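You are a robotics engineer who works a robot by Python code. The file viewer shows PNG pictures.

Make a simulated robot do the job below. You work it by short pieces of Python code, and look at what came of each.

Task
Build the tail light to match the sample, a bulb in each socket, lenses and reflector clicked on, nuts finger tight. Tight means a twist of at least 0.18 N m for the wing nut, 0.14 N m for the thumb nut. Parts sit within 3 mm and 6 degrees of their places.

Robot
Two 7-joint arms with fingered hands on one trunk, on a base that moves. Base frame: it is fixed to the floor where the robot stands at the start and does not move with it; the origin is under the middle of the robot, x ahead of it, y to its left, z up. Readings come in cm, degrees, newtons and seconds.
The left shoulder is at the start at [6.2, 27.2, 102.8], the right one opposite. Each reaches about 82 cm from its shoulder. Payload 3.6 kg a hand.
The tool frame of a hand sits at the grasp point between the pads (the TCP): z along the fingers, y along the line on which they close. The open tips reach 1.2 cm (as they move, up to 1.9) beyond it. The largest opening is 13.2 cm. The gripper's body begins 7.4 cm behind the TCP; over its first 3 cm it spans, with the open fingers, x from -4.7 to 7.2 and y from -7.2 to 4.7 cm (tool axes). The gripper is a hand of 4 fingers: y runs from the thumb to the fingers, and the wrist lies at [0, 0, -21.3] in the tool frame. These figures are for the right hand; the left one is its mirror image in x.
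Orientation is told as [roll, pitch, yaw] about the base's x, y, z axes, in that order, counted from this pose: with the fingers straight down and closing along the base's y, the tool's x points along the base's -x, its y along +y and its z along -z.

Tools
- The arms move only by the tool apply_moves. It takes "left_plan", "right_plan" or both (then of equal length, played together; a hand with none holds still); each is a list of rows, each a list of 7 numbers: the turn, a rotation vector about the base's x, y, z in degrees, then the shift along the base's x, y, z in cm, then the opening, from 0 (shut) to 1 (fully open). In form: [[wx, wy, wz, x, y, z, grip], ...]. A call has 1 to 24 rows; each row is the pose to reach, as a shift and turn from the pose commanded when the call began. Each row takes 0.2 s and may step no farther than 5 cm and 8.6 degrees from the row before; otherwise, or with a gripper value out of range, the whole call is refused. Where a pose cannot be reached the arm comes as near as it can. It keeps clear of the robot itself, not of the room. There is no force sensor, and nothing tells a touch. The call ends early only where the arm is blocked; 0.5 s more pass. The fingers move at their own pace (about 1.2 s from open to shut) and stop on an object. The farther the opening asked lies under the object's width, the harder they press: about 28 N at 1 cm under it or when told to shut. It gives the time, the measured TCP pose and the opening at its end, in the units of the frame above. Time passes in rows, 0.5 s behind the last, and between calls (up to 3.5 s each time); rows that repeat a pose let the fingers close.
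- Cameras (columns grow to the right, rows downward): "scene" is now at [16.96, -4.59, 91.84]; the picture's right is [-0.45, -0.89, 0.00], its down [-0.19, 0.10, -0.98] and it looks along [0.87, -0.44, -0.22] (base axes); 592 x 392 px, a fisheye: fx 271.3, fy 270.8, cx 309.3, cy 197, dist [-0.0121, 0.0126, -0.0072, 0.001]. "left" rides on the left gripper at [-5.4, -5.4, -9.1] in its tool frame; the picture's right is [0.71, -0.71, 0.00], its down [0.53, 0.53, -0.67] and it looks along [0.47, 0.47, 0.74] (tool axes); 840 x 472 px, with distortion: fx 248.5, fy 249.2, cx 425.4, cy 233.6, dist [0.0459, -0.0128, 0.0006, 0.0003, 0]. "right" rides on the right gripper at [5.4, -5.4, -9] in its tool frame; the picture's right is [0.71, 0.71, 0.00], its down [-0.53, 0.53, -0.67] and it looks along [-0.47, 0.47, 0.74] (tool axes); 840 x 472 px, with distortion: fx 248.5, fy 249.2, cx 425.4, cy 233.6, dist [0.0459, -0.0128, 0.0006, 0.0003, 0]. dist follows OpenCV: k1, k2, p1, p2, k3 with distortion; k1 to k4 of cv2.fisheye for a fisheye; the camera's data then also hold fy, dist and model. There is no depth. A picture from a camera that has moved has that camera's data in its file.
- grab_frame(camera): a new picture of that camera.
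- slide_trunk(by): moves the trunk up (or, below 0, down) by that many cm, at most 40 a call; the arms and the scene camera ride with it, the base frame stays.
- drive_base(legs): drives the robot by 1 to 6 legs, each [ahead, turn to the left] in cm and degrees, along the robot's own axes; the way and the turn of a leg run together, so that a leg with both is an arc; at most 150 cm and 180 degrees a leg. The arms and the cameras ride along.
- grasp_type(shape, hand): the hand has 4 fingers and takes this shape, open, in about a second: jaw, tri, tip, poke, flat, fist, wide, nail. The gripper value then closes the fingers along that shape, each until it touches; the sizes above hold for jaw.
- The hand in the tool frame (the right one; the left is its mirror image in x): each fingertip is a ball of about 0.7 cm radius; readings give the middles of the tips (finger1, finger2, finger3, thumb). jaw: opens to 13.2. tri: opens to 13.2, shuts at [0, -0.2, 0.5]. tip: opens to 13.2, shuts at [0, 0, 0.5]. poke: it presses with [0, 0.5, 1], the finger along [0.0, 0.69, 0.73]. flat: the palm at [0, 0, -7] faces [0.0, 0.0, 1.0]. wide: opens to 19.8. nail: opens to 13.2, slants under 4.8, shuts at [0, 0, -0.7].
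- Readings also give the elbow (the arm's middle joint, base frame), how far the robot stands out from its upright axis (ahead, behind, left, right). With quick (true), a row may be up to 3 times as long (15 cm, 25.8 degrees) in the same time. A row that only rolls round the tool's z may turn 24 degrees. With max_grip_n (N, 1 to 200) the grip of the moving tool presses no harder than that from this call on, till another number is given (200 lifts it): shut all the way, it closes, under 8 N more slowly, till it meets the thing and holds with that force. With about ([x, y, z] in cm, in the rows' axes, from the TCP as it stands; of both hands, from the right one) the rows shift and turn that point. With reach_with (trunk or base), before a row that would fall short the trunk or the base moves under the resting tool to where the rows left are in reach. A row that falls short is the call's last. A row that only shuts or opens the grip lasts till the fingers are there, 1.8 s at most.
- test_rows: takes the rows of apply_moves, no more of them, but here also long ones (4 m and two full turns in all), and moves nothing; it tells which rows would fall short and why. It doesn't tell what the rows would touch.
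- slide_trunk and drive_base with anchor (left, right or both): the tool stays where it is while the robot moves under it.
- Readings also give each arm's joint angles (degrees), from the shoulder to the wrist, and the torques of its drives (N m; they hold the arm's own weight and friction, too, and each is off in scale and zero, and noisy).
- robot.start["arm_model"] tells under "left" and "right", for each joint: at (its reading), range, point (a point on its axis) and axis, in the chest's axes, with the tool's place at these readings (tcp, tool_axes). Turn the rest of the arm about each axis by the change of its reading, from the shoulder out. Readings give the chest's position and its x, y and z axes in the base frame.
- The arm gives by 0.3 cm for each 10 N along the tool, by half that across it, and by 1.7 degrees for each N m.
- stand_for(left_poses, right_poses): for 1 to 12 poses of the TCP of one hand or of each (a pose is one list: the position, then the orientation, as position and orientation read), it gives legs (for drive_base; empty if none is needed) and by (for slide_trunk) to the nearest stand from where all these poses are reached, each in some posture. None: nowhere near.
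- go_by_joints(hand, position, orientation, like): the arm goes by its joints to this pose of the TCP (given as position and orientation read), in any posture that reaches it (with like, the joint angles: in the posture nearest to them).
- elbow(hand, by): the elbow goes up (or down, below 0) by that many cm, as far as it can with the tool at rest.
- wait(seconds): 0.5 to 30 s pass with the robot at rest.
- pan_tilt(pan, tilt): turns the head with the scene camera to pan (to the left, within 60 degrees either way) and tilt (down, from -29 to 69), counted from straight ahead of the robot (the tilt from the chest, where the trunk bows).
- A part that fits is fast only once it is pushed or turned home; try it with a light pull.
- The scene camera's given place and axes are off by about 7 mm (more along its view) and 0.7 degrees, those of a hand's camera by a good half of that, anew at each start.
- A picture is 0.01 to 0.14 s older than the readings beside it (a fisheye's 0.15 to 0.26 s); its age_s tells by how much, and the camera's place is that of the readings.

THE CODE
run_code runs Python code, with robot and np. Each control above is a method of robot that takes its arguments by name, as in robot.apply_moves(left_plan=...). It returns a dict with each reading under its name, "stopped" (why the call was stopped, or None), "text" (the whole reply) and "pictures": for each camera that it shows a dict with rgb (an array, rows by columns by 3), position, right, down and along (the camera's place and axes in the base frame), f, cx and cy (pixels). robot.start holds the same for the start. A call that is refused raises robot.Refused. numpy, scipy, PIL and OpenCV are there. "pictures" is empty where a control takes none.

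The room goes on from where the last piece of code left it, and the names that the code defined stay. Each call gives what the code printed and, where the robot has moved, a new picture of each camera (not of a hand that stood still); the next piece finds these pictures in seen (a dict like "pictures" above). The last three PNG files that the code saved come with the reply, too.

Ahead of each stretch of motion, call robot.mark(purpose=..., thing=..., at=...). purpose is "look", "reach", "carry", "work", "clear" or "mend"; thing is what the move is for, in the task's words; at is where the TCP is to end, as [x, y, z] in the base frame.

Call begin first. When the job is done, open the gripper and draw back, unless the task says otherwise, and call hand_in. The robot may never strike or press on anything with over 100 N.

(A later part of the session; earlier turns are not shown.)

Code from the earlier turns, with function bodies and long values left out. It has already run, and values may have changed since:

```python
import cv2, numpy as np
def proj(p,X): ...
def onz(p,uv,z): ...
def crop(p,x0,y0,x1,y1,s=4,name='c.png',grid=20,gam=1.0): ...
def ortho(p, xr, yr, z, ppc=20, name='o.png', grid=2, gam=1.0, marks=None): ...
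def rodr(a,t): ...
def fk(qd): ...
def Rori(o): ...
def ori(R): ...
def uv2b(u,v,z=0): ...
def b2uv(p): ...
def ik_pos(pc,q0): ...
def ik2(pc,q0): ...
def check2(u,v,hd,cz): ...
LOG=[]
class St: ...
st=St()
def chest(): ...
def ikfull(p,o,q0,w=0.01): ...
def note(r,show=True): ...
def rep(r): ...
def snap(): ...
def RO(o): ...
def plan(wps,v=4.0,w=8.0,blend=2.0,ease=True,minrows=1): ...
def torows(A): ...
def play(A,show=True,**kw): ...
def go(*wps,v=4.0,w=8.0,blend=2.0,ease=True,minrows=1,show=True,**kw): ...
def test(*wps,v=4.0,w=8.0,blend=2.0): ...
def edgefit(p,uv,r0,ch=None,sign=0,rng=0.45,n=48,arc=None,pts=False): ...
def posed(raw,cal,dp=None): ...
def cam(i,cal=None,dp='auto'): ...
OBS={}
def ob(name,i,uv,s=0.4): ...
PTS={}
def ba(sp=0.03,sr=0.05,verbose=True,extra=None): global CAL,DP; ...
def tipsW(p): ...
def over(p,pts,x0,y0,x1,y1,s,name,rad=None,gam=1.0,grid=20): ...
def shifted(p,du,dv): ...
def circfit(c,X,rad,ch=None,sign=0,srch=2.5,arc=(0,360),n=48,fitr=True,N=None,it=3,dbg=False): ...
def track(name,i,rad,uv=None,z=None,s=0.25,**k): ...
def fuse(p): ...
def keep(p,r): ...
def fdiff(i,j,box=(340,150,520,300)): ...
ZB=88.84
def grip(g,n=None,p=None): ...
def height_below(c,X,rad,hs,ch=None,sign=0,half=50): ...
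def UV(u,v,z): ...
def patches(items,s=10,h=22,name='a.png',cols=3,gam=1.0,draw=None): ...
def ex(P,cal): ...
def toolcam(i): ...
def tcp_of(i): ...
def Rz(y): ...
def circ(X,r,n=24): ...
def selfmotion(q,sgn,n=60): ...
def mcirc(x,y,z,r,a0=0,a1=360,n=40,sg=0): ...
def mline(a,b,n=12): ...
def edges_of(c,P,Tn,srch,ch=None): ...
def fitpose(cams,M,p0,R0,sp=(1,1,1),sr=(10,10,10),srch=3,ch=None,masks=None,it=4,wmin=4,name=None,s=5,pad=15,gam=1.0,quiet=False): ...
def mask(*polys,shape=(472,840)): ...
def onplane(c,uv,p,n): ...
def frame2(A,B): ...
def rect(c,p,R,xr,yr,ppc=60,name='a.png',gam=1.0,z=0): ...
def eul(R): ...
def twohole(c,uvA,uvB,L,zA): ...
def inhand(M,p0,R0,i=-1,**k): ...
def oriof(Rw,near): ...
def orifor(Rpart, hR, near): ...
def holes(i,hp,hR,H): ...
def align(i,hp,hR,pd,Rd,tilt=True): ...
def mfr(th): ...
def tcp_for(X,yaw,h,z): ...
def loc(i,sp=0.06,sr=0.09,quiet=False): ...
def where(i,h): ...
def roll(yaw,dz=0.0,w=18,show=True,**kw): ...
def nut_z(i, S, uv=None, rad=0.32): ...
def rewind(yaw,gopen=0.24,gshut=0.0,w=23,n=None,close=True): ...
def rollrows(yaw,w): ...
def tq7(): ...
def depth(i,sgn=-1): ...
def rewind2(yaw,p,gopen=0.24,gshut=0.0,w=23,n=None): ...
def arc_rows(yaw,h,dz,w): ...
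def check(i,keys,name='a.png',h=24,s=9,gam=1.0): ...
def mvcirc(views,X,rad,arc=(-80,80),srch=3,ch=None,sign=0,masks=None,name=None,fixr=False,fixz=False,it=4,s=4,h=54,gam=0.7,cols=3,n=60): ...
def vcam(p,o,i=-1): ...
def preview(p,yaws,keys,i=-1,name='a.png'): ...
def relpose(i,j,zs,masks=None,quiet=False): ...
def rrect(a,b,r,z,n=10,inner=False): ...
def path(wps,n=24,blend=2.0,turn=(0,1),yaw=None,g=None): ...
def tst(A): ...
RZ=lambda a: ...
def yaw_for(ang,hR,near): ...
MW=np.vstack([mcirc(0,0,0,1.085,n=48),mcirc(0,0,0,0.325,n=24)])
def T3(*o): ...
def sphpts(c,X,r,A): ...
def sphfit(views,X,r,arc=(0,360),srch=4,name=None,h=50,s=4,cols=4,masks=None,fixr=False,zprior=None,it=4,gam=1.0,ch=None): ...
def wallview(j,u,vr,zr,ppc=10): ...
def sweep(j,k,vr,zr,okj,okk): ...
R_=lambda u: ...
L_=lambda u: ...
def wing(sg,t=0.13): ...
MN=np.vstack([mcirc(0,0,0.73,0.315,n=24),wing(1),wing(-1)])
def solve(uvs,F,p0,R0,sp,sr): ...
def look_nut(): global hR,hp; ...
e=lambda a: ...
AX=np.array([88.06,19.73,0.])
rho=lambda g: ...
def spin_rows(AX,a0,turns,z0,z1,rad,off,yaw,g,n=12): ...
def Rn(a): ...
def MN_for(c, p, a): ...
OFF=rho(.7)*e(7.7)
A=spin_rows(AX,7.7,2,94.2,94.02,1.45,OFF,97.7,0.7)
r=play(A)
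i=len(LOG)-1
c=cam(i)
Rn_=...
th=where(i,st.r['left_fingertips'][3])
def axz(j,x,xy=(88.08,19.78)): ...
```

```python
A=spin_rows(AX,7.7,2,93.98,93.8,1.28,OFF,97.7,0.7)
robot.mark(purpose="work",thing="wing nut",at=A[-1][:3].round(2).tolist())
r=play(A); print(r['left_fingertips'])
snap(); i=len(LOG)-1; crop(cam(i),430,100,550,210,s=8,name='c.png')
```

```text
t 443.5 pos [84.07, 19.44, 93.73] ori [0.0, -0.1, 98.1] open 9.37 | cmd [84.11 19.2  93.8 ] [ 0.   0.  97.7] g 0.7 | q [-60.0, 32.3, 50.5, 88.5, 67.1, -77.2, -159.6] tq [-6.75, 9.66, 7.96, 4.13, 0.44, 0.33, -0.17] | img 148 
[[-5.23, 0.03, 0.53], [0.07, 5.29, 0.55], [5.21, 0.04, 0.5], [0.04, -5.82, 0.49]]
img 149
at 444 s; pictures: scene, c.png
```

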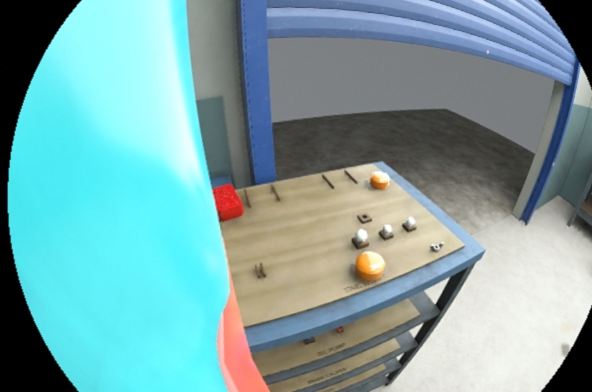

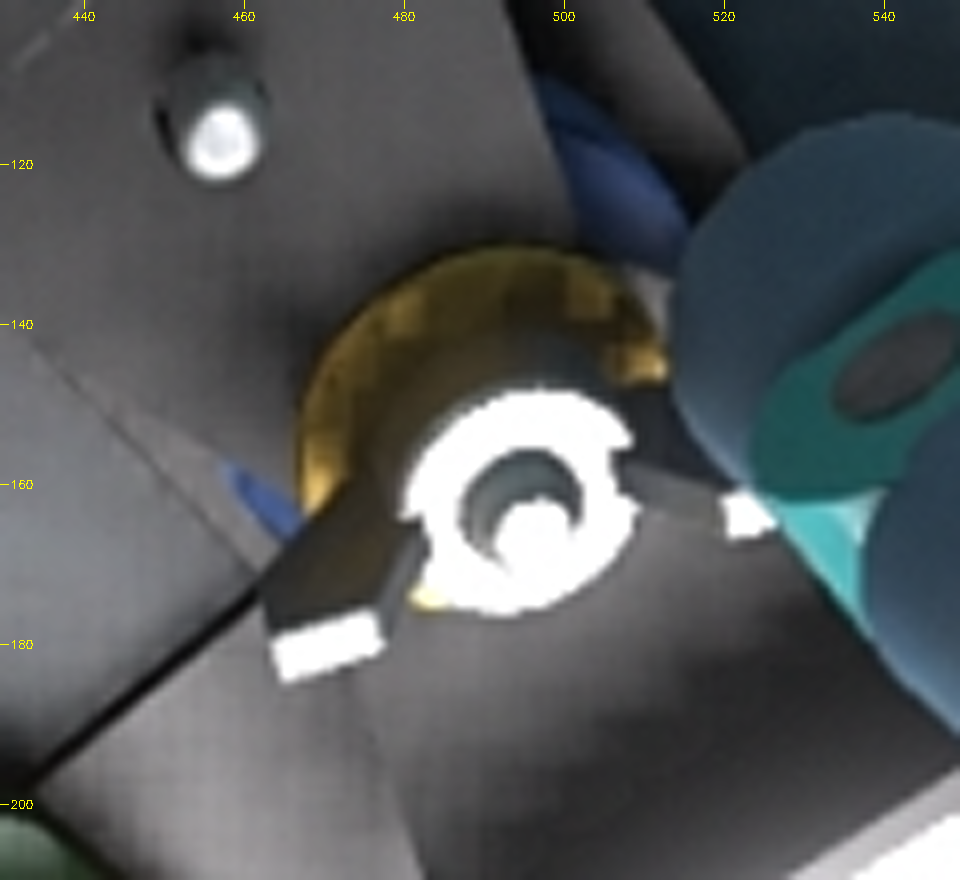

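```python
ob('LL',i,(496.2,166.6),0.7); ob('pinL',i,(457.2,117.4),0.6)
loc(i); c=cam(i)
x=mvcirc([i],[88.08,19.78,92.78],0.65,arc=(-180,180),srch=2.5,sign=-1,fixz=True); print('hub top',axz(i,x))
x=mvcirc([i],[88.08,19.78,91.9],1.08,arc=(-100,70),srch=3,sign=-1,ch=[1,0,-1],fixz=True); print('washer',axz(i,x))
pn,Rn_=fitpose(c,MN,[88.08,19.78,92.05],Rn(-12),sp=(.03,.03,.2),sr=(1,1,10),srch=3,name='c.png',s=10)
print(np.degrees(np.arctan2(Rn_[1,0],Rn_[0,0])))
th=where(i,st.r['left_fingertips'][3]); print('thumb',th, th-PTS['LL'])
print(onz(c,(470.5,180.3),93.55)-[88.08,19.78,0])
```

```text
loc 149 [-0.05 -0.13  0.08  0.05 -0.02  0.01] res [1.6 0.3] tcp [84.03 19.27 93.86]
circle [88.098, 19.774, 92.78, 0.667] med 0.10
hub top (np.float64(92.78), np.float64(0.44))
circle [88.061, 19.831, 91.9, 1.098] med 0.13
washer (np.float64(91.81), np.float64(0.54))
fit p [88.095, 19.817, 92.12] dp [0.02 0.04 0.07] drot [-0.3 -0.2 -3.8] sd [0.01 0.03 0.05 0.75 0.69 0.61] n 42 inl 0.76
-15.793176257938859
thumb [89.8  20.04 93.38] [1.73 0.27 0.14]
[[-1.15  0.32 93.55]]
at 444 s; pictures: c.png
```

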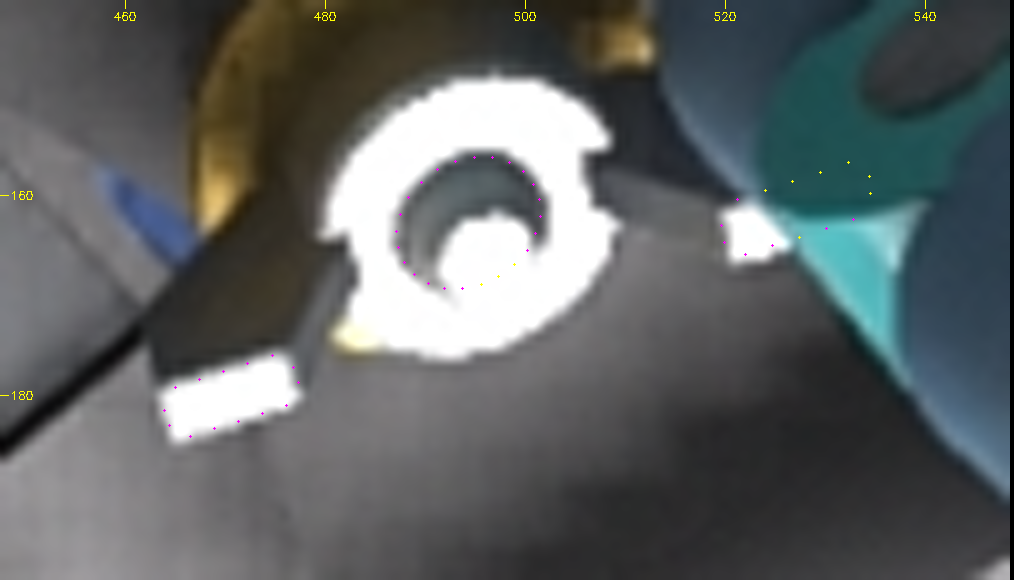

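```python
A=spin_rows(AX,7.7,1.5,93.8,93.78,1.33,OFF,97.7,0.7)
robot.mark(purpose="work",thing="wing nut",at=A[-1][:3].round(2).tolist())
r=play(A); print(r['left_fingertips'])
snap(); i=len(LOG)-1; c=cam(i); u=proj(c,PTS['LL'])[0].astype(int); crop(c,u[0]-60,u[1]-65,u[0]+60,u[1]+45,s=8,name='c.png')
```

```text
t 448.3 pos [82.3, 18.32, 94.15] ori [-1.4, 0.4, 96.4] open 9.74 | cmd [81.52 18.85 93.78] [ 0.   0.  97.7] g 0.7 | q [-62.3, 28.9, 50.2, 95.1, 66.1, -76.0, -158.5] tq [-12.05, 0.22, 1.52, -1.86, -0.21, -3.55, 0.46] | img 149 
[[-5.23, 0.03, 0.53], [0.07, 5.29, 0.55], [5.21, 0.04, 0.5], [-0.04, -6.82, 0.27]]
img 150
at 448 s; pictures: scene, left, c.png
```

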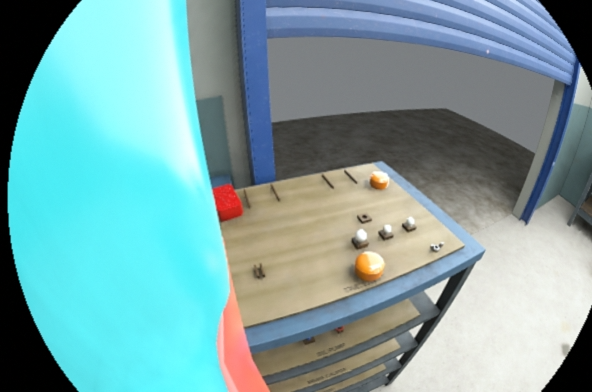

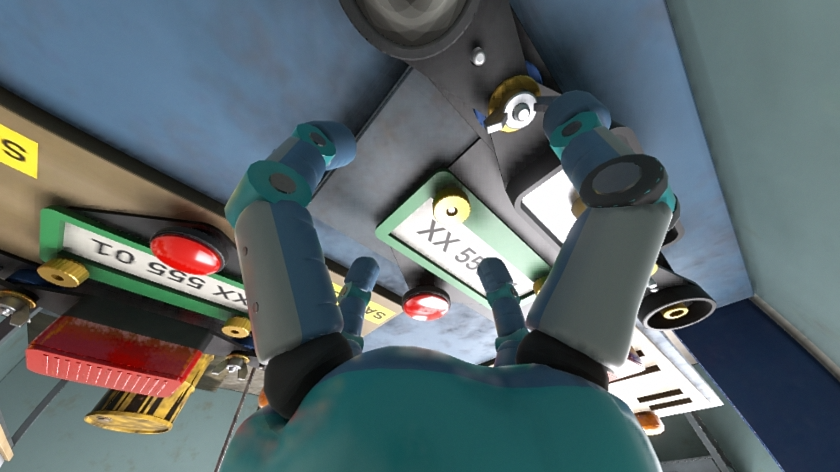

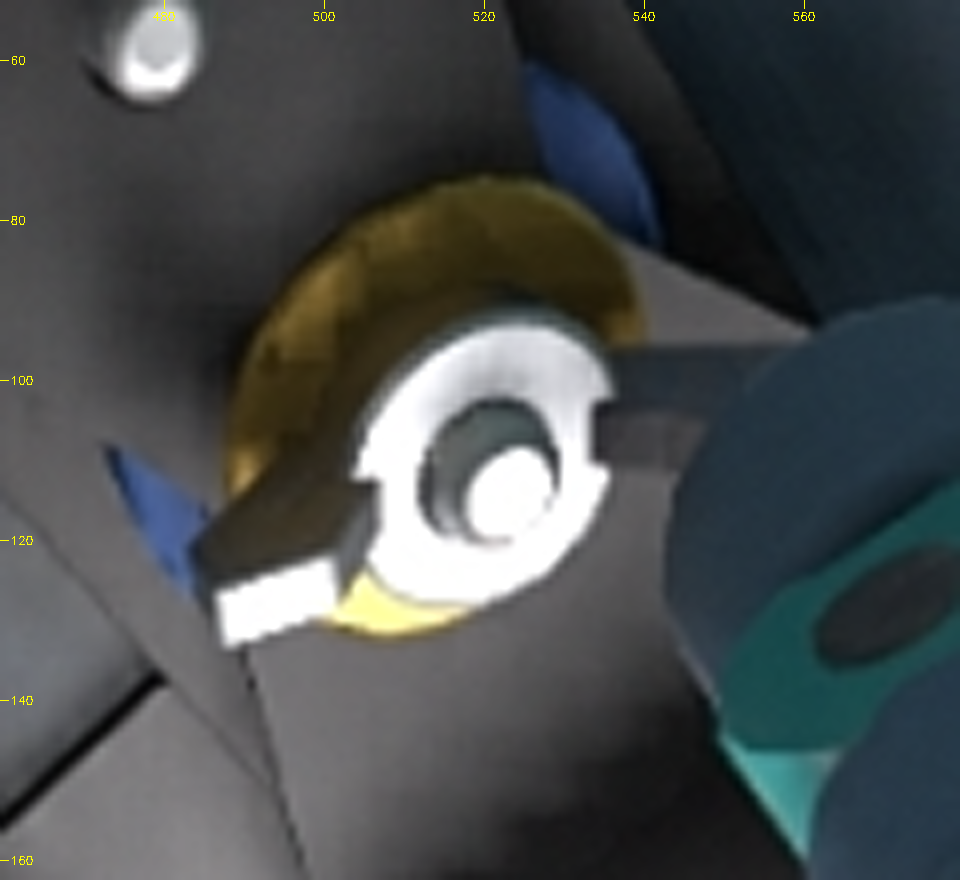

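```python
ob('LL',i,(523.3,114.0),0.7); ob('pinL',i,(478.8,57.5),0.8)
loc(i); c=cam(i)
x=mvcirc([i],[88.08,19.78,92.7],0.65,arc=(-180,180),srch=2.5,sign=-1,fixz=True); print('hub top',axz(i,x))
x=mvcirc([i],[88.08,19.78,91.9],1.08,arc=(-100,70),srch=3,sign=-1,ch=[1,0,-1],fixz=True); print('washer',axz(i,x))
pn,Rn_=fitpose(c,MN,[88.08,19.78,92.0],Rn(-15),sp=(.03,.03,.2),sr=(1,1,10),srch=3,name='c.png',s=10)
print(np.degrees(np.arctan2(Rn_[1,0],Rn_[0,0])))
th=where(i,st.r['left_fingertips'][3]); print('thumb',th, th-PTS['LL'])
for j in (147,148,149,150):
    print(j, (onz(cam(j),OBS['LL'][j][0],93.24)[0]).round(2))
# hub hole centre against the stud tip in each picture
for j,z in ((147,93.15),(148,92.97),(149,92.78),(150,92.7)):
    x=mvcirc([j],[88.08,19.78,z],0.65,arc=(-180,180),srch=2.5,sign=-1,fixz=True); tip=onz(cam(j),OBS['LL'][j][0],93.24)[0]; print(j,'hub top rel. to tip axis',axz(j,x,tip[:2]))
```

```text
loc 150 [-0.12 -0.06  0.02  0.02 -0.03  0.03] res [1.1 0.6] tcp [82.14 18.28 94.2 ]
circle [88.101, 19.718, 92.7, 0.66] med 0.10
hub top (np.float64(92.84), np.float64(0.12))
circle [88.085, 19.756, 91.9, 1.127] med 0.11
washer (np.float64(91.96), np.float64(0.05))
fit p [88.081, 19.797, 92.116] dp [0.   0.02 0.12] drot [-0.6 -0.1 -4.6] sd [0.01 0.03 0.06 0.88 0.63 0.77] n 34 inl 0.82
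-19.638602141653884
thumb [88.92 19.07 94.09] [ 0.85 -0.69  0.85]
147 [88.1  19.82 93.24]
148 [88.09 19.79 93.24]
149 [88.1  19.83 93.24]
150 [88.1  19.79 93.24]
circle [88.091, 19.79, 93.15, 0.655] med 0.11
147 hub top rel. to tip axis (np.float64(93.2), np.float64(0.12))
circle [88.076, 19.782, 92.97, 0.659] med 0.10
148 hub top rel. to tip axis (np.float64(92.99), np.float64(0.38))
circle [88.098, 19.774, 92.78, 0.667] med 0.10
149 hub top rel. to tip axis (np.float64(92.88), np.float64(0.04))
circle [88.101, 19.718, 92.7, 0.66] med 0.10
150 hub top rel. to tip axis (np.float64(92.85), np.float64(0.45))
at 448 s; pictures: c.png
```

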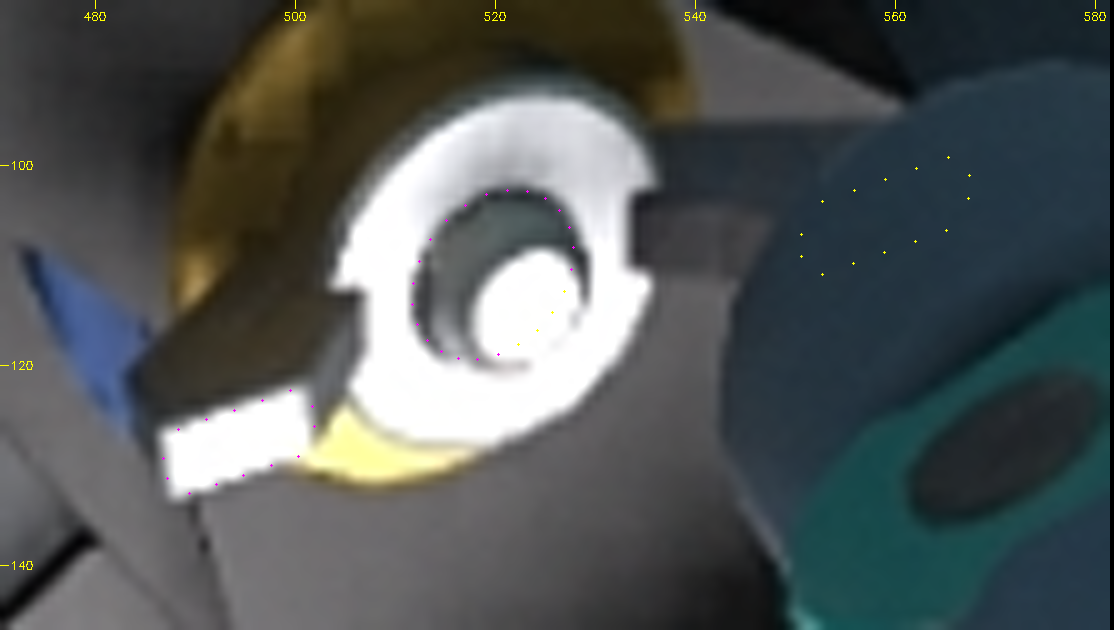

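```python
A=[np.r_[82.6,18.4,94.5,0,0,97.7,0.70],np.r_[83.0,18.5,95.05,0,0,101,0.68]]
P0=np.array([83.0,18.5,95.05]); P1=AX+[0,0,95.05]
for k,f in enumerate([0.2,0.45,0.7,0.9,1.0]):
    A.append(np.r_[P0+(P1-P0)*f,0,0,101+8.3*(k+1),0.68+(0.15-0.68)*f])
y0=A[-1][5]
for f in np.cumsum([.8,1,1,1,1,1,1,.7])/7.5: A.append(np.r_[P1,0,0,y0+(290-y0)*f,0.15])
for z in (94.7,94.15,93.75,93.58): A.append(np.r_[AX+[0,0,z],0,0,296,0.15])
A.append(np.r_[AX+[0,0,93.58],0,0,296,0.0])
print(len(A))
if tst(A):
    robot.mark(purpose="mend",thing="wing nut",at=A[-1][:3].round(2).tolist())
    r=play(A,max_grip_n=18); print(r['left_fingertips'])
    snap(); i=len(LOG)-1; c=cam(i); crop(c,370,150,490,260,s=8,name='c.png')
```

```text
20
every row is in reach
t 453.4 pos [88.17, 19.84, 93.7] ori [0.3, -0.1, -64.3] open 0.48 | cmd [88.06 19.73 93.58] [  0.   0. 296.] g 0.0 | q [-31.5, 26.9, 80.9, 78.4, 35.0, -100.4, 16.0] tq [-5.43, 10.37, 3.96, 4.17, 0.18, -0.25, -0.04] | img 150 
[[-0.89, 0.0, 0.52], [0.02, 0.87, 0.4], [1.01, -0.01, 0.59], [-0.03, -0.58, 0.41]]
img 151
at 453 s; pictures: scene, left, c.png
```

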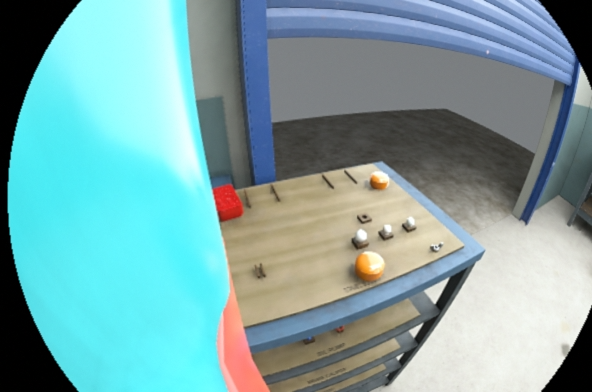

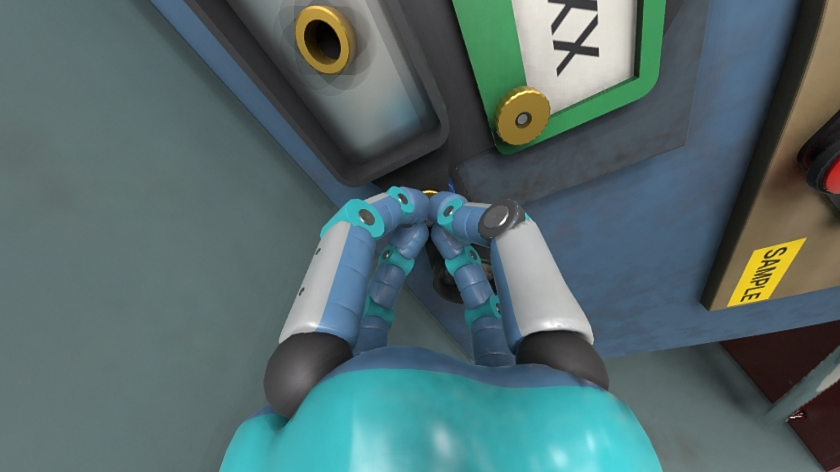

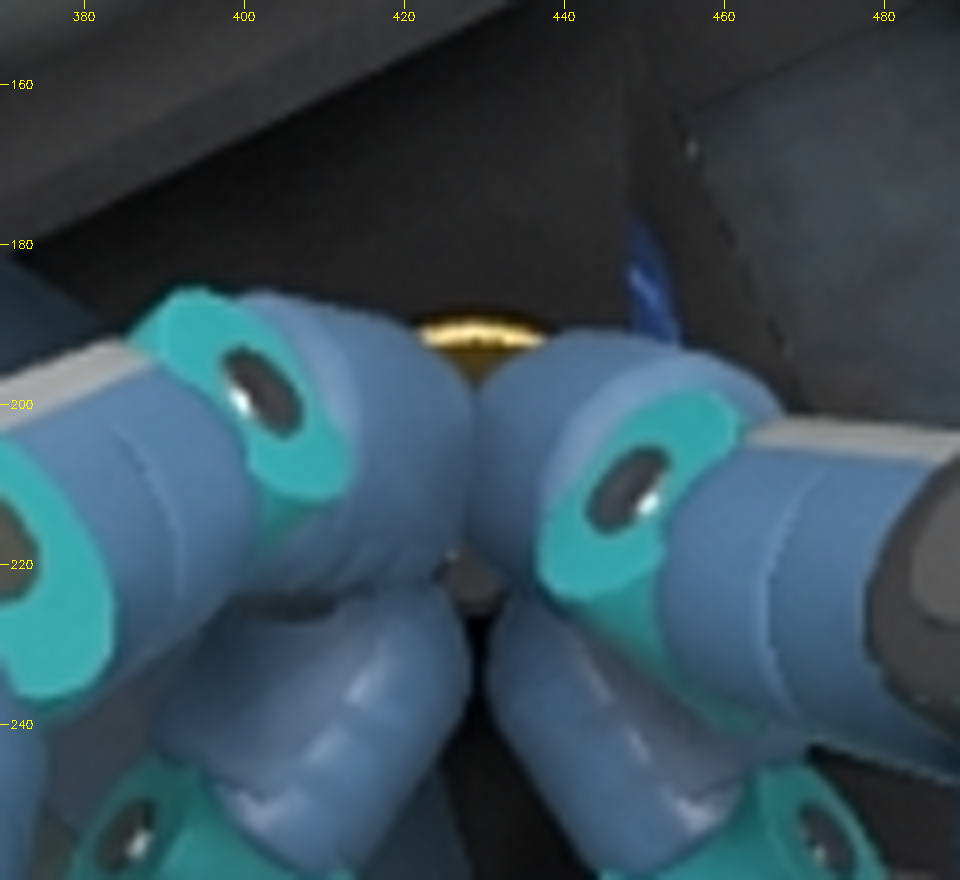

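```python
robot.mark(purpose="work",thing="wing nut",at=st.p.round(2).tolist())
def tighten(ymin,step0=15,lim=-0.36,free=-0.14,big=40):
    step=step0
    while st.o[2]>ymin+1:
        r=roll(max(ymin,st.o[2]-step),w=20,show=False); t=tq7()
        print('yaw',round(st.o[2]),r['left_orientation'][2],'tq',r['left_joint torques'],np.array(r['left_fingertips'])[[0,1,2,3],[0,1,0,1]])
        if t<=lim: return True
        step=big if t>free else (15 if t>-0.24 else 9)
    return False
r=roll(278,w=18); print(r['left_fingertips'])
snap(); i=len(LOG)-1; c=cam(i); crop(c,370,150,490,260,s=8,name='c.png',gam=0.8)
```

```text
t 454.1 pos [88.19, 19.84, 93.71] ori [0.2, 0.1, -81.9] open 0.49 | cmd [88.06 19.73 93.58] [  0.   0. 278.] g 0.0 | q [-34.4, 27.6, 77.2, 78.4, 39.0, -98.5, 1.3] tq [-6.3, 9.35, 4.3, 4.27, 0.05, -0.36, -0.12] | img 151 
[[-0.85, 0.06, 0.35], [-0.05, 0.83, 0.41], [0.86, 0.01, 0.49], [-0.03, -0.58, 0.41]]
img 152
at 454 s; pictures: scene, left, c.png
```

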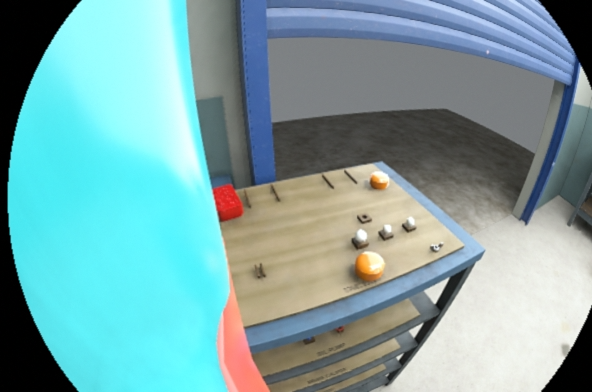

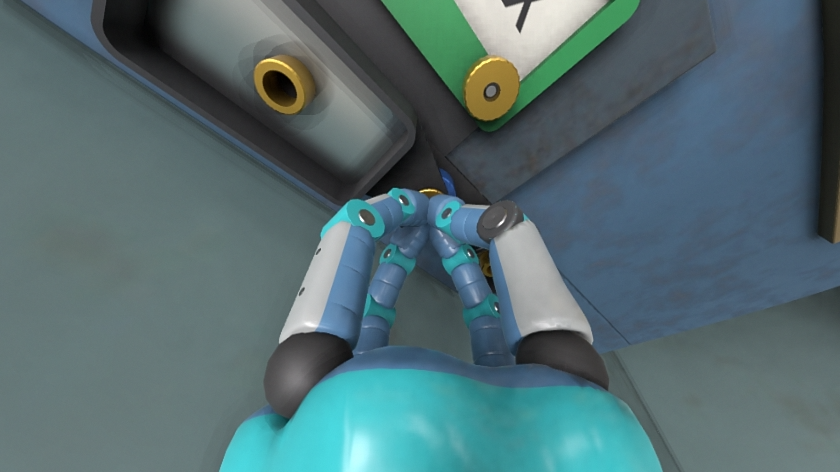

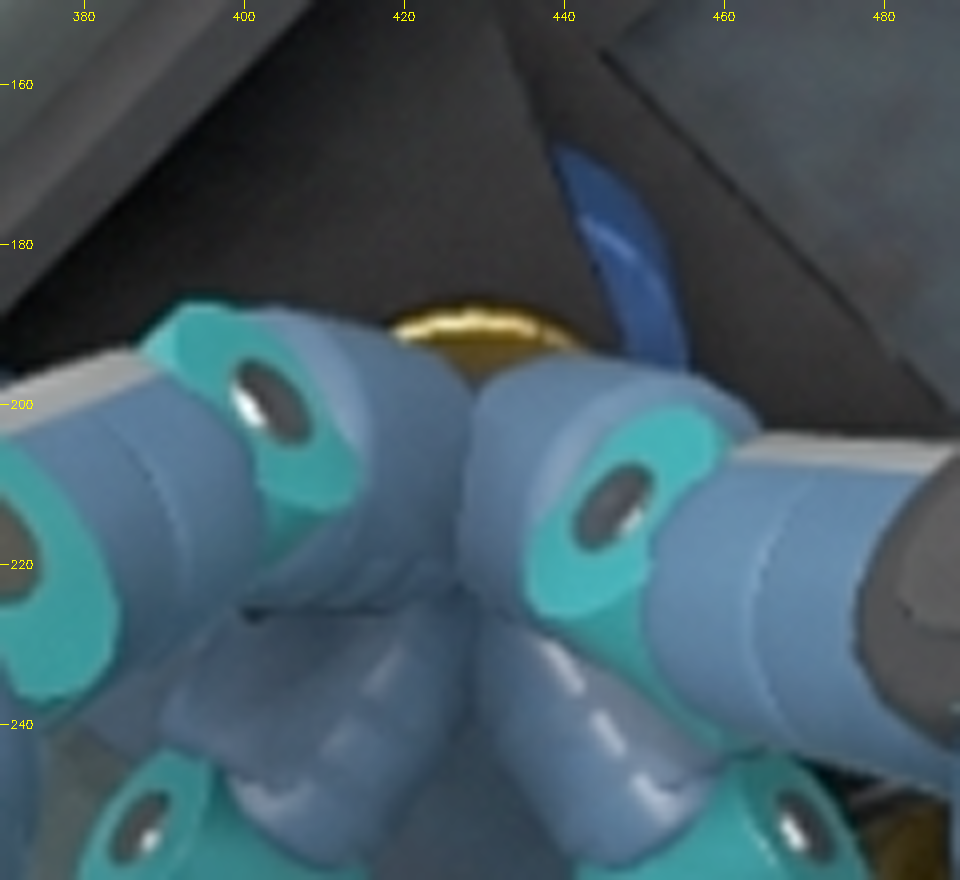

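```python
done=tighten(110,step0=20)
print(done,st.o)
snap(); i=len(LOG)-1; c=cam(i); crop(c,370,150,490,260,s=8,name='c.png',gam=0.7)
```

```text
yaw 258 -102.0 tq [-6.35, 8.73, 4.53, 4.14, 0.23, -0.42, -0.12] [-0.85  0.75  0.82 -0.58]
yaw 218 -141.6 tq [-5.45, 8.89, 4.37, 3.9, 0.48, -0.36, -0.21] [-0.85  0.84  0.82 -0.46]
yaw 203 -156.7 tq [-6.48, 8.49, 4.29, 4.05, 0.63, -0.59, -0.22] [-0.85  0.84  0.82 -0.46]
yaw 188 -171.6 tq [-6.75, 7.98, 4.45, 3.8, 0.48, -0.56, -0.27] [-0.85  0.84  0.82 -0.46]
yaw 179 179.4 tq [-6.73, 7.79, 5.14, 3.38, 0.53, -0.55, -0.3] [-0.85  0.84  0.82 -0.46]
yaw 170 170.8 tq [-7.36, 8.03, 5.02, 2.66, 0.02, -0.51, -0.35] [-0.85  0.84  0.82 -0.46]
yaw 161 161.9 tq [-6.82, 8.97, 4.7, 3.66, 0.27, -0.2, -0.4] [-0.85  0.84  0.82 -0.46]
True [  0.   0. 161.]
img 153
at 458 s; pictures: scene, left, c.png
```

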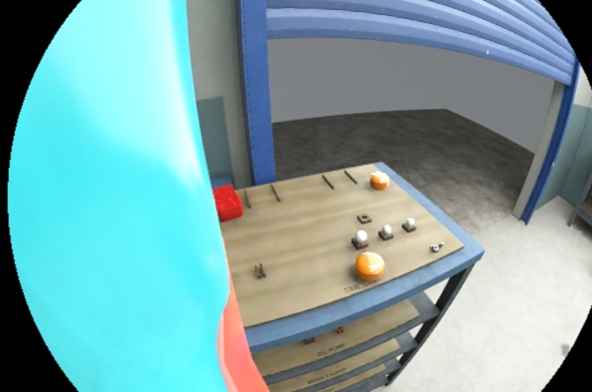

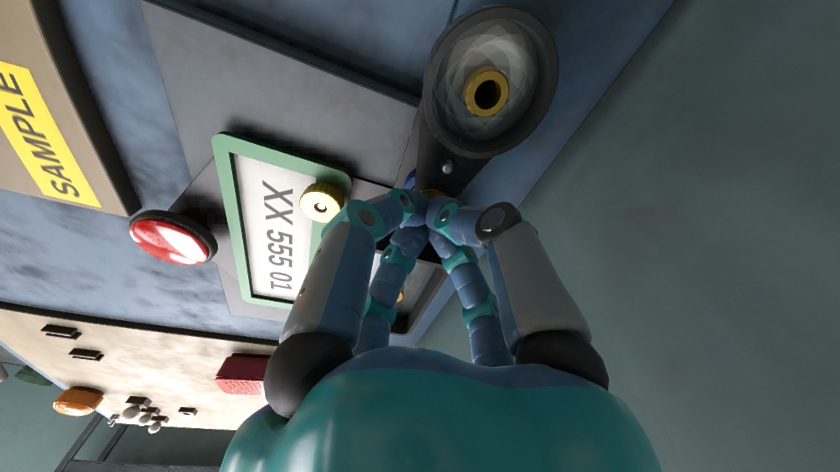

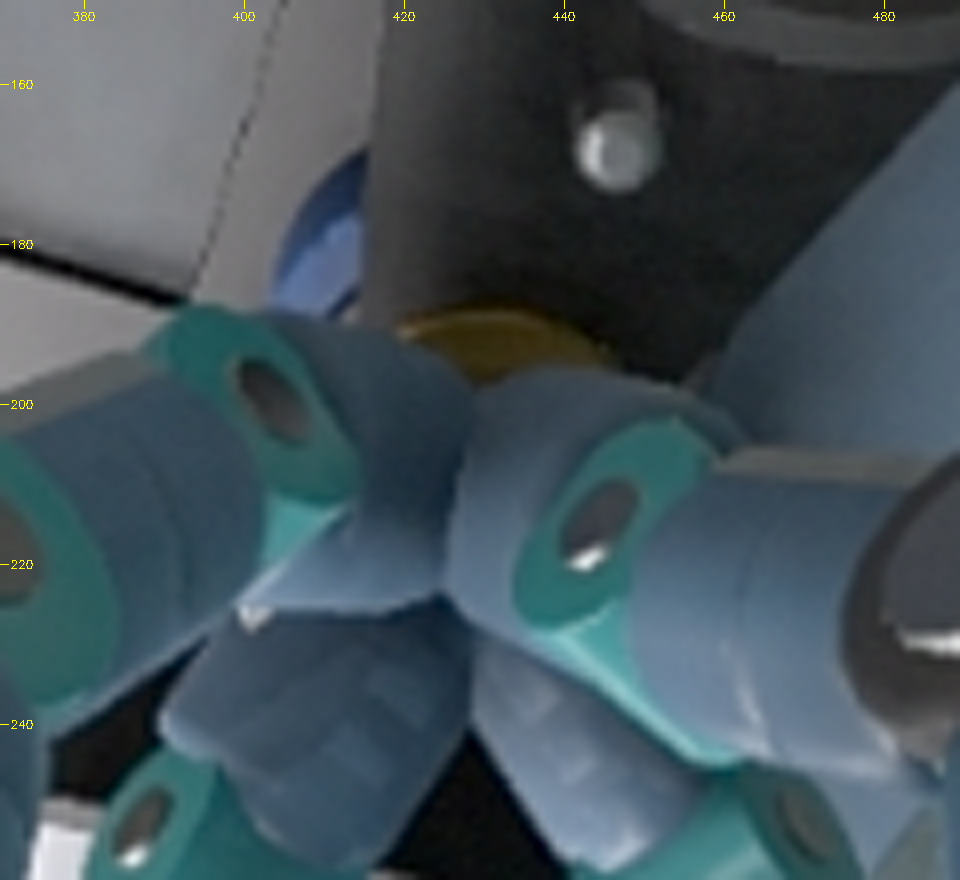

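```python
robot.mark(purpose="clear",thing="wing nut",at=[88.06,19.73,97])
A=[np.r_[st.p,0,0,163,0.16],np.r_[st.p+[0,0,0.7],0,0,163,0.17],np.r_[st.p+[0,0,2.0],0,0,165,0.22],np.r_[st.p+[-0.4,-0.6,3.4],0,0,168,0.31]]
play(A); snap(); i1=len(LOG)-1
W2=np.array([58.97,-52.85])
A=path([([85,13,100],0.31),([62.5,-44,98.5],0.31),([W2[0],W2[1],95.0],0.31),([W2[0],W2[1],92.6],0.31)],n=24,blend=3,turn=(0,-3),yaw=269)
if tst(A):
    robot.mark(purpose="reach",thing="wing nut",at=[58.97,-52.85,92.6])
    play(A); snap(); i=len(LOG)-1
    crop(cam(i1),370,130,490,240,s=8,name='c1.png',gam=0.8); crop(cam(i),370,130,490,240,s=8,name='c.png',gam=0.8)
```

```text
t 459.7 pos [87.71, 19.2, 97.04] ori [0.0, 0.0, 167.8] open 4.19 | cmd [87.66 19.13 96.98] [  0.   0. 168.] g 0.31 | q [-51.3, 33.4, 62.0, 84.0, 60.4, -89.8, -94.5] tq [-7.33, 10.49, 7.87, 3.31, 0.06, 0.02, -0.08] | img 153 
img 154
rows 24 max step 3.6 cm 4.8 deg
every row is in reach
t 465.5 pos [58.86, -52.82, 92.62] ori [-0.1, 0.0, -91.0] open 4.23 | cmd [ 58.97 -52.85  92.6 ] [  0.   0. 269.] g 0.31 | q [37.6, 28.5, -36.4, 78.8, 44.6, -94.1, 108.0] tq [10.32, 4.97, 6.53, 5.05, 0.07, 0.01, -0.01] | img 154 
img 155
at 466 s; pictures: scene, left, c1.png, c.png
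```

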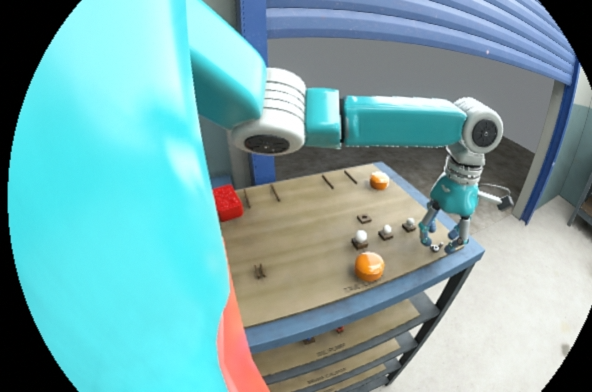

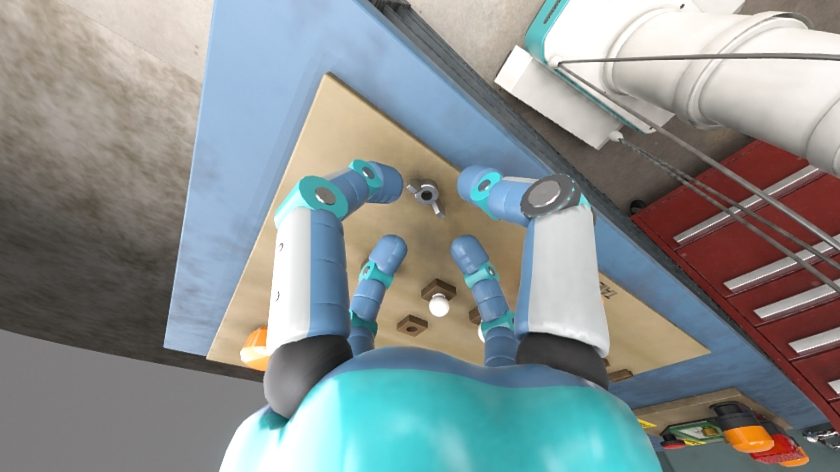

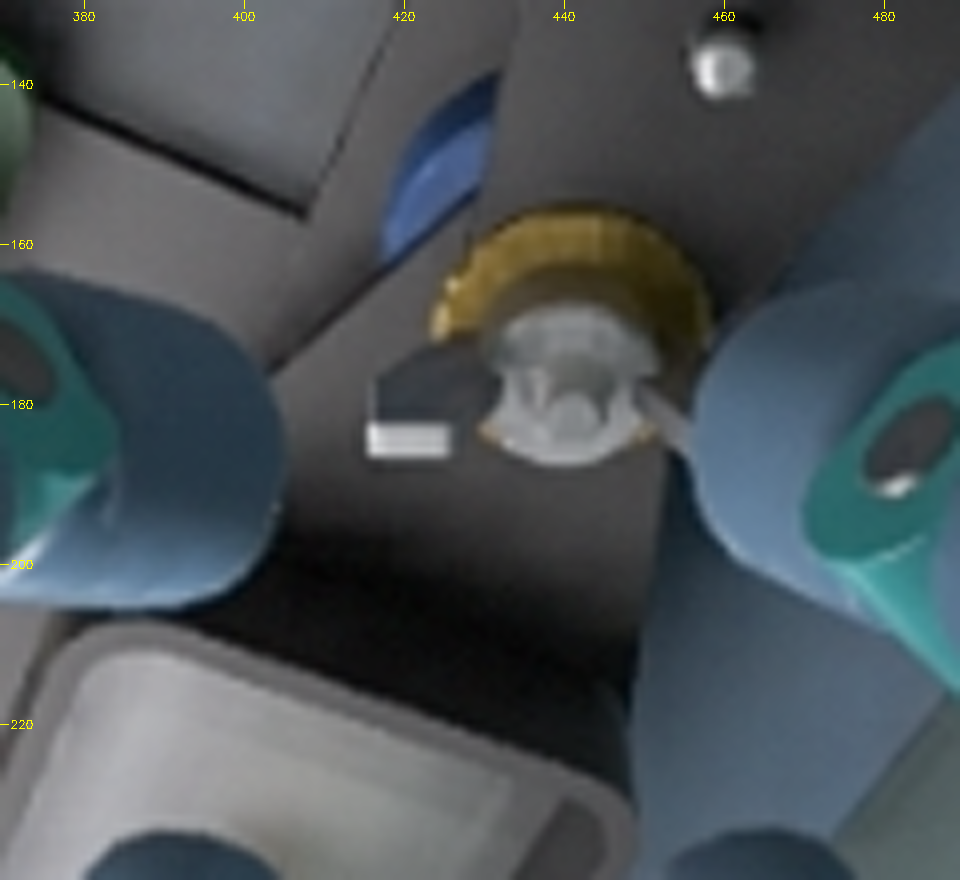

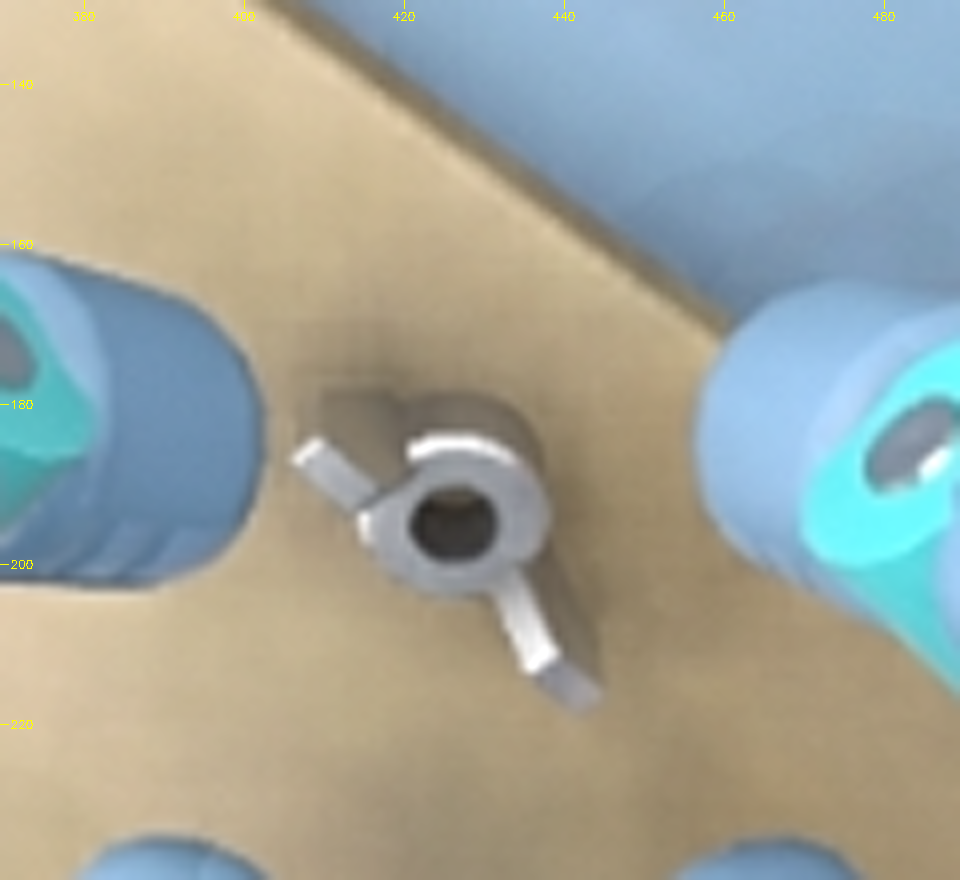

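```python
c=cam(i)
pn,Rn_=fitpose(c,MN,[58.97,-52.85,ZB],Rn(-91),sp=(.3,.3,.02),sr=(.5,.5,10),srch=3,name='c.png',s=10)
ang=np.degrees(np.arctan2(Rn_[1,0],Rn_[0,0])); print(ang, tcp_of(i)[0], st.r['left_fingertips'])
x=mvcirc([i],[pn[0],pn[1],ZB+.73],0.32,arc=(-180,180),srch=2,sign=1,fixz=True)
print(np.unique(MN[MN[:,2]>1.4][:,0].round(2)))
```

```text
fit p [59.075, -52.819, 88.845] dp [0.1  0.03 0.01] drot [ 0.1 -0.2 -2.1] sd [0.01 0.01 0.02 0.46 0.45 0.45] n 52 inl 0.88
-93.0761686004188 [ 58.91 -52.83  92.62] [[-2.72, -0.03, 0.47], [-0.01, 2.75, 0.51], [2.69, -0.04, 0.46], [-0.1, -2.66, 0.53]]
circle [59.08, -52.82, 89.57, 0.332] med 0.09
[-1.48 -1.41 -1.3  -1.19 -1.08 -0.97 -0.9   0.9   0.97  1.08  1.19  1.3   1.41  1.48]
at 466 s; pictures: c.png
```

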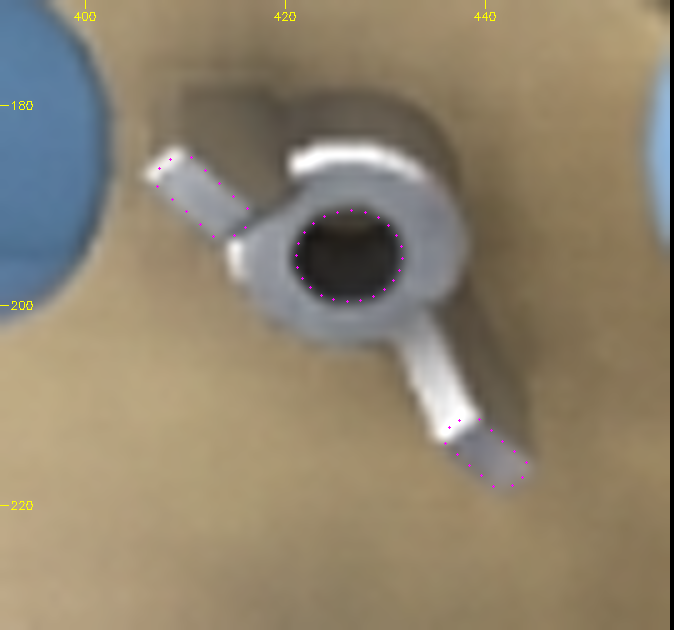

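```python
robot.mark(purpose="reach",thing="wing nut",at=[59.1,-52.84,90.41])
go(([59.11,-52.84,90.41],[0,0,267],0.28),v=0.8,w=3)
snap(); i=len(LOG)-1
hp=np.array([0,0,90.41-ZB]); hR=np.diag([1.,-1,-1])
hp,hR=inhand(MN,hp,hR,i,sp=(.2,.2,.05),sr=(1,1,5),srch=3,name='c.png',s=10)
print(st.r['left_fingertips'])
```

```text
t 466.7 pos [59.13, -52.75, 90.45] ori [-0.2, 0.2, -92.8] open 3.77 | cmd [ 59.11 -52.84  90.41] [  0.   0. 267.] g 0.28 | q [37.6, 28.2, -38.6, 75.3, 44.8, -90.3, 105.6] tq [10.82, 4.16, 6.26, 4.79, 0.01, 0.15, -0.04] | img 155 
img 156
fit p [-0.095, -0.001, 1.53] dp [-0.09 -0.   -0.04] drot [-0.9  0.4  0.2] sd [0.03 0.03 0.05 0.65 0.62 0.5 ] n 51 inl 0.92
[[-2.48, -0.03, 0.51], [-0.02, 2.49, 0.53], [2.49, 0.05, 0.48], [0.01, -2.6, 0.52]]
at 467 s; pictures: scene, left, c.png
```

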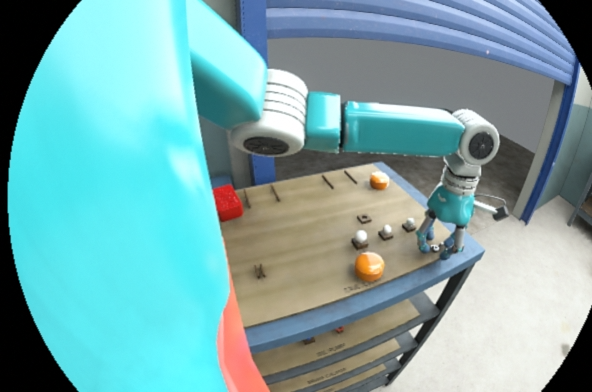

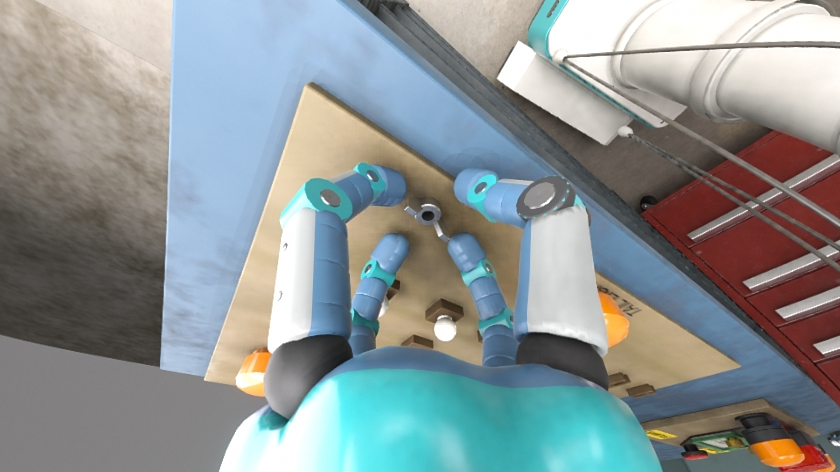

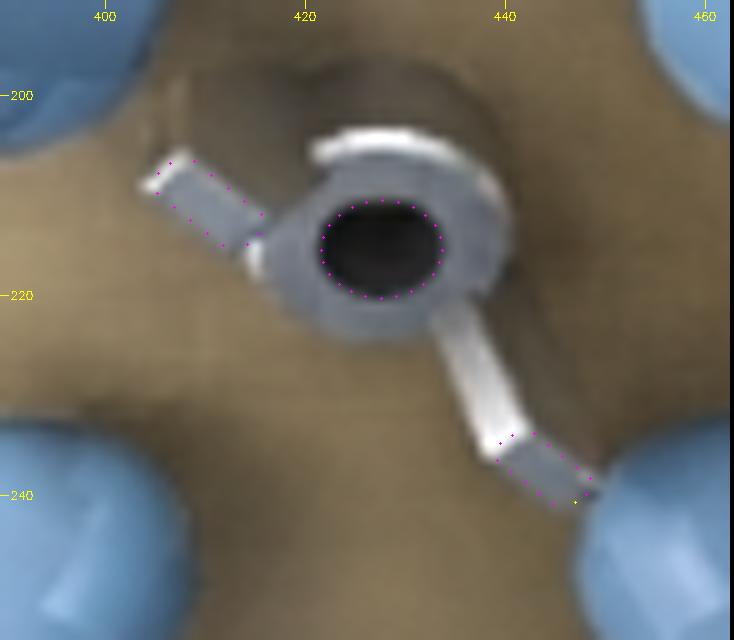

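```python
r=play([np.r_[st.p,st.o,0.18]]*3,max_grip_n=8); print(r['left_fingertips'])
robot.mark(purpose="carry",thing="wing nut",at=[90.26,3.96,95.5])
r=play([np.r_[st.p+[0,0,z],st.o,0.18] for z in (0.4,1.2,2.2,3.2)]); print(r['left_fingertips'])
snap(); i=len(LOG)-1
hp,hR=inhand(MN,hp,hR,i,sp=(.2,.2,.2),sr=(5,5,5),srch=3,name='c.png',s=10); print(hR.round(3))
```

```text
t 468.4 pos [59.13, -52.78, 90.47] ori [-0.1, 0.2, -92.8] open 2.71 | cmd [ 59.11 -52.84  90.41] [  0.   0. 267.] g 0.18 | q [37.6, 28.1, -38.6, 75.3, 44.8, -90.3, 105.6] tq [10.7, 4.46, 6.26, 4.96, 0.03, 0.06, -0.04] | img 156 
[[-2.02, -0.04, 0.42], [0.02, 0.94, 0.06], [1.95, 0.06, 0.46], [0.0, -1.2, 0.14]]
t 469.7 pos [58.97, -52.81, 93.8] ori [0.0, 0.1, -92.9] open 2.29 | cmd [ 59.11 -52.84  93.61] [  0.   0. 267.] g 0.18 | q [38.6, 29.7, -36.9, 80.0, 46.3, -95.1, 107.3] tq [10.39, 5.39, 6.82, 4.86, 0.05, 0.01, 0.01] | img 156 
[[-2.03, -0.09, 0.74], [-0.05, 1.76, 0.53], [2.09, 0.04, 0.55], [-0.02, -1.92, 0.47]]
img 157
fit p [-0.093, -0.12, 1.464] dp [ 0.   -0.12 -0.07] drot [-1.3 -0.2  0.1] sd [0.06 0.05 0.09 0.84 0.83 0.6 ] n 51 inl 0.90
[[ 1.    0.01 -0.  ]
 [ 0.01 -1.   -0.04]
 [-0.    0.04 -1.  ]]
at 470 s; pictures: scene, left, c.png
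```

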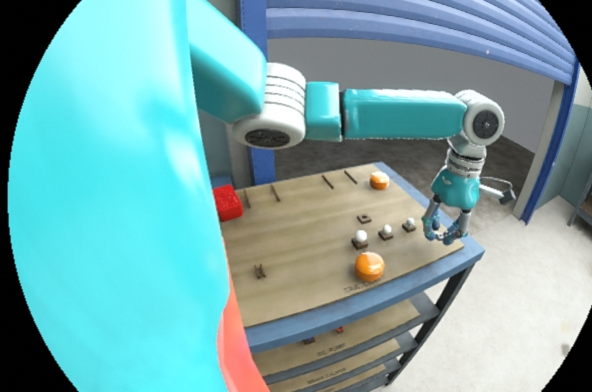

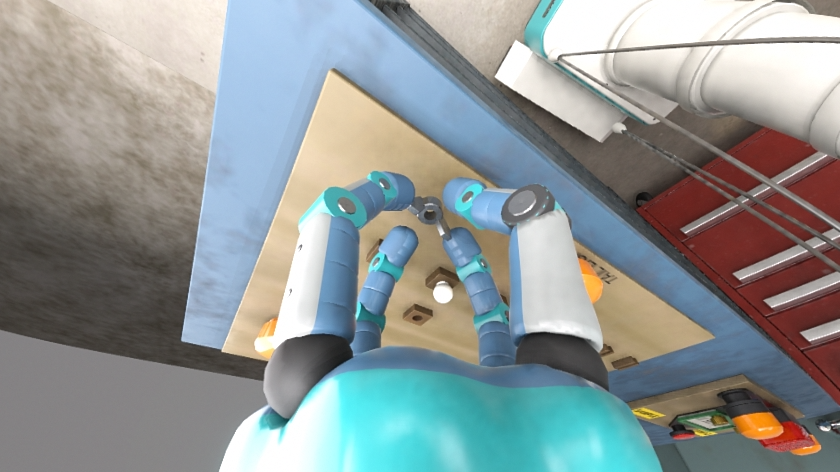

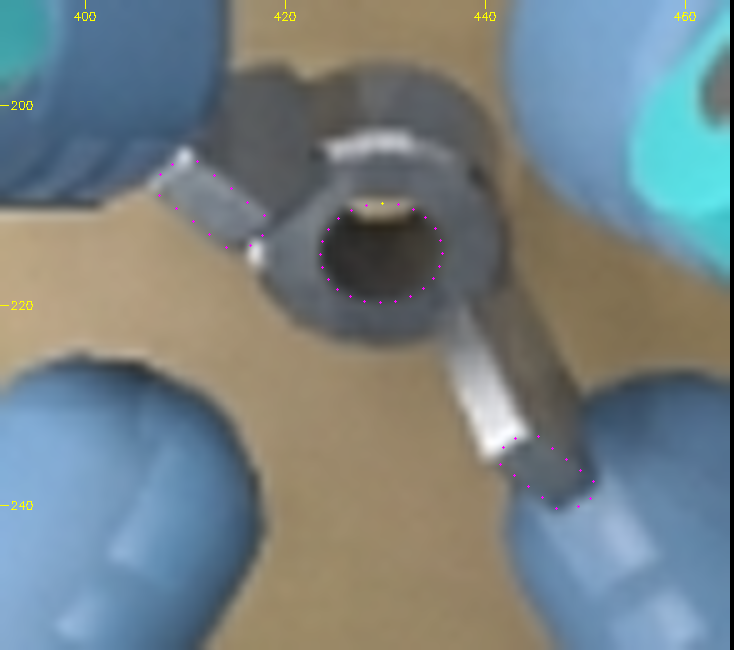

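```python
A=path([([61.5,-48,98.0],0.18),([86.5,-3,99.5],0.18),([90.1,3.9,97.6],0.18),([90.22,3.96,96.2],0.18)],n=24,blend=3,turn=(0,-3),yaw=355)
if tst(A):
    robot.mark(purpose="carry",thing="wing nut",at=[90.22,3.96,96.2])
    r=play(A); print(r['left_fingertips']); snap(); i=len(LOG)-1; c=cam(i)
    crop(c,370,130,490,250,s=8,name='c.png',gam=0.8)
    for k in ['LR','pinR','nR','soC']: print(k,proj(c,PTS[k]).round(1))
```

```text
rows 24 max step 3.0 cm 4.2 deg
every row is in reach
t 475.2 pos [90.3, 4.05, 96.34] ori [0.2, -0.2, -5.1] open 2.38 | cmd [90.22  3.96 96.2 ] [  0.   0. 355.] g 0.18 | q [-50.2, 48.9, 41.3, 93.4, 67.6, -81.1, 121.2] tq [-4.56, 9.53, 8.22, 3.16, -0.09, 0.18, 0.03] | img 157 
[[-1.84, 0.07, 0.47], [-0.05, 1.76, 0.53], [1.94, 0.12, 0.47], [-0.02, -1.92, 0.47]]
img 158
LR [[428.9 192.5]]
pinR [[453.4 150.2]]
nR [[475.2 238. ]]
soC [[373.7 261.8]]
at 475 s; pictures: scene, left, c.png
```

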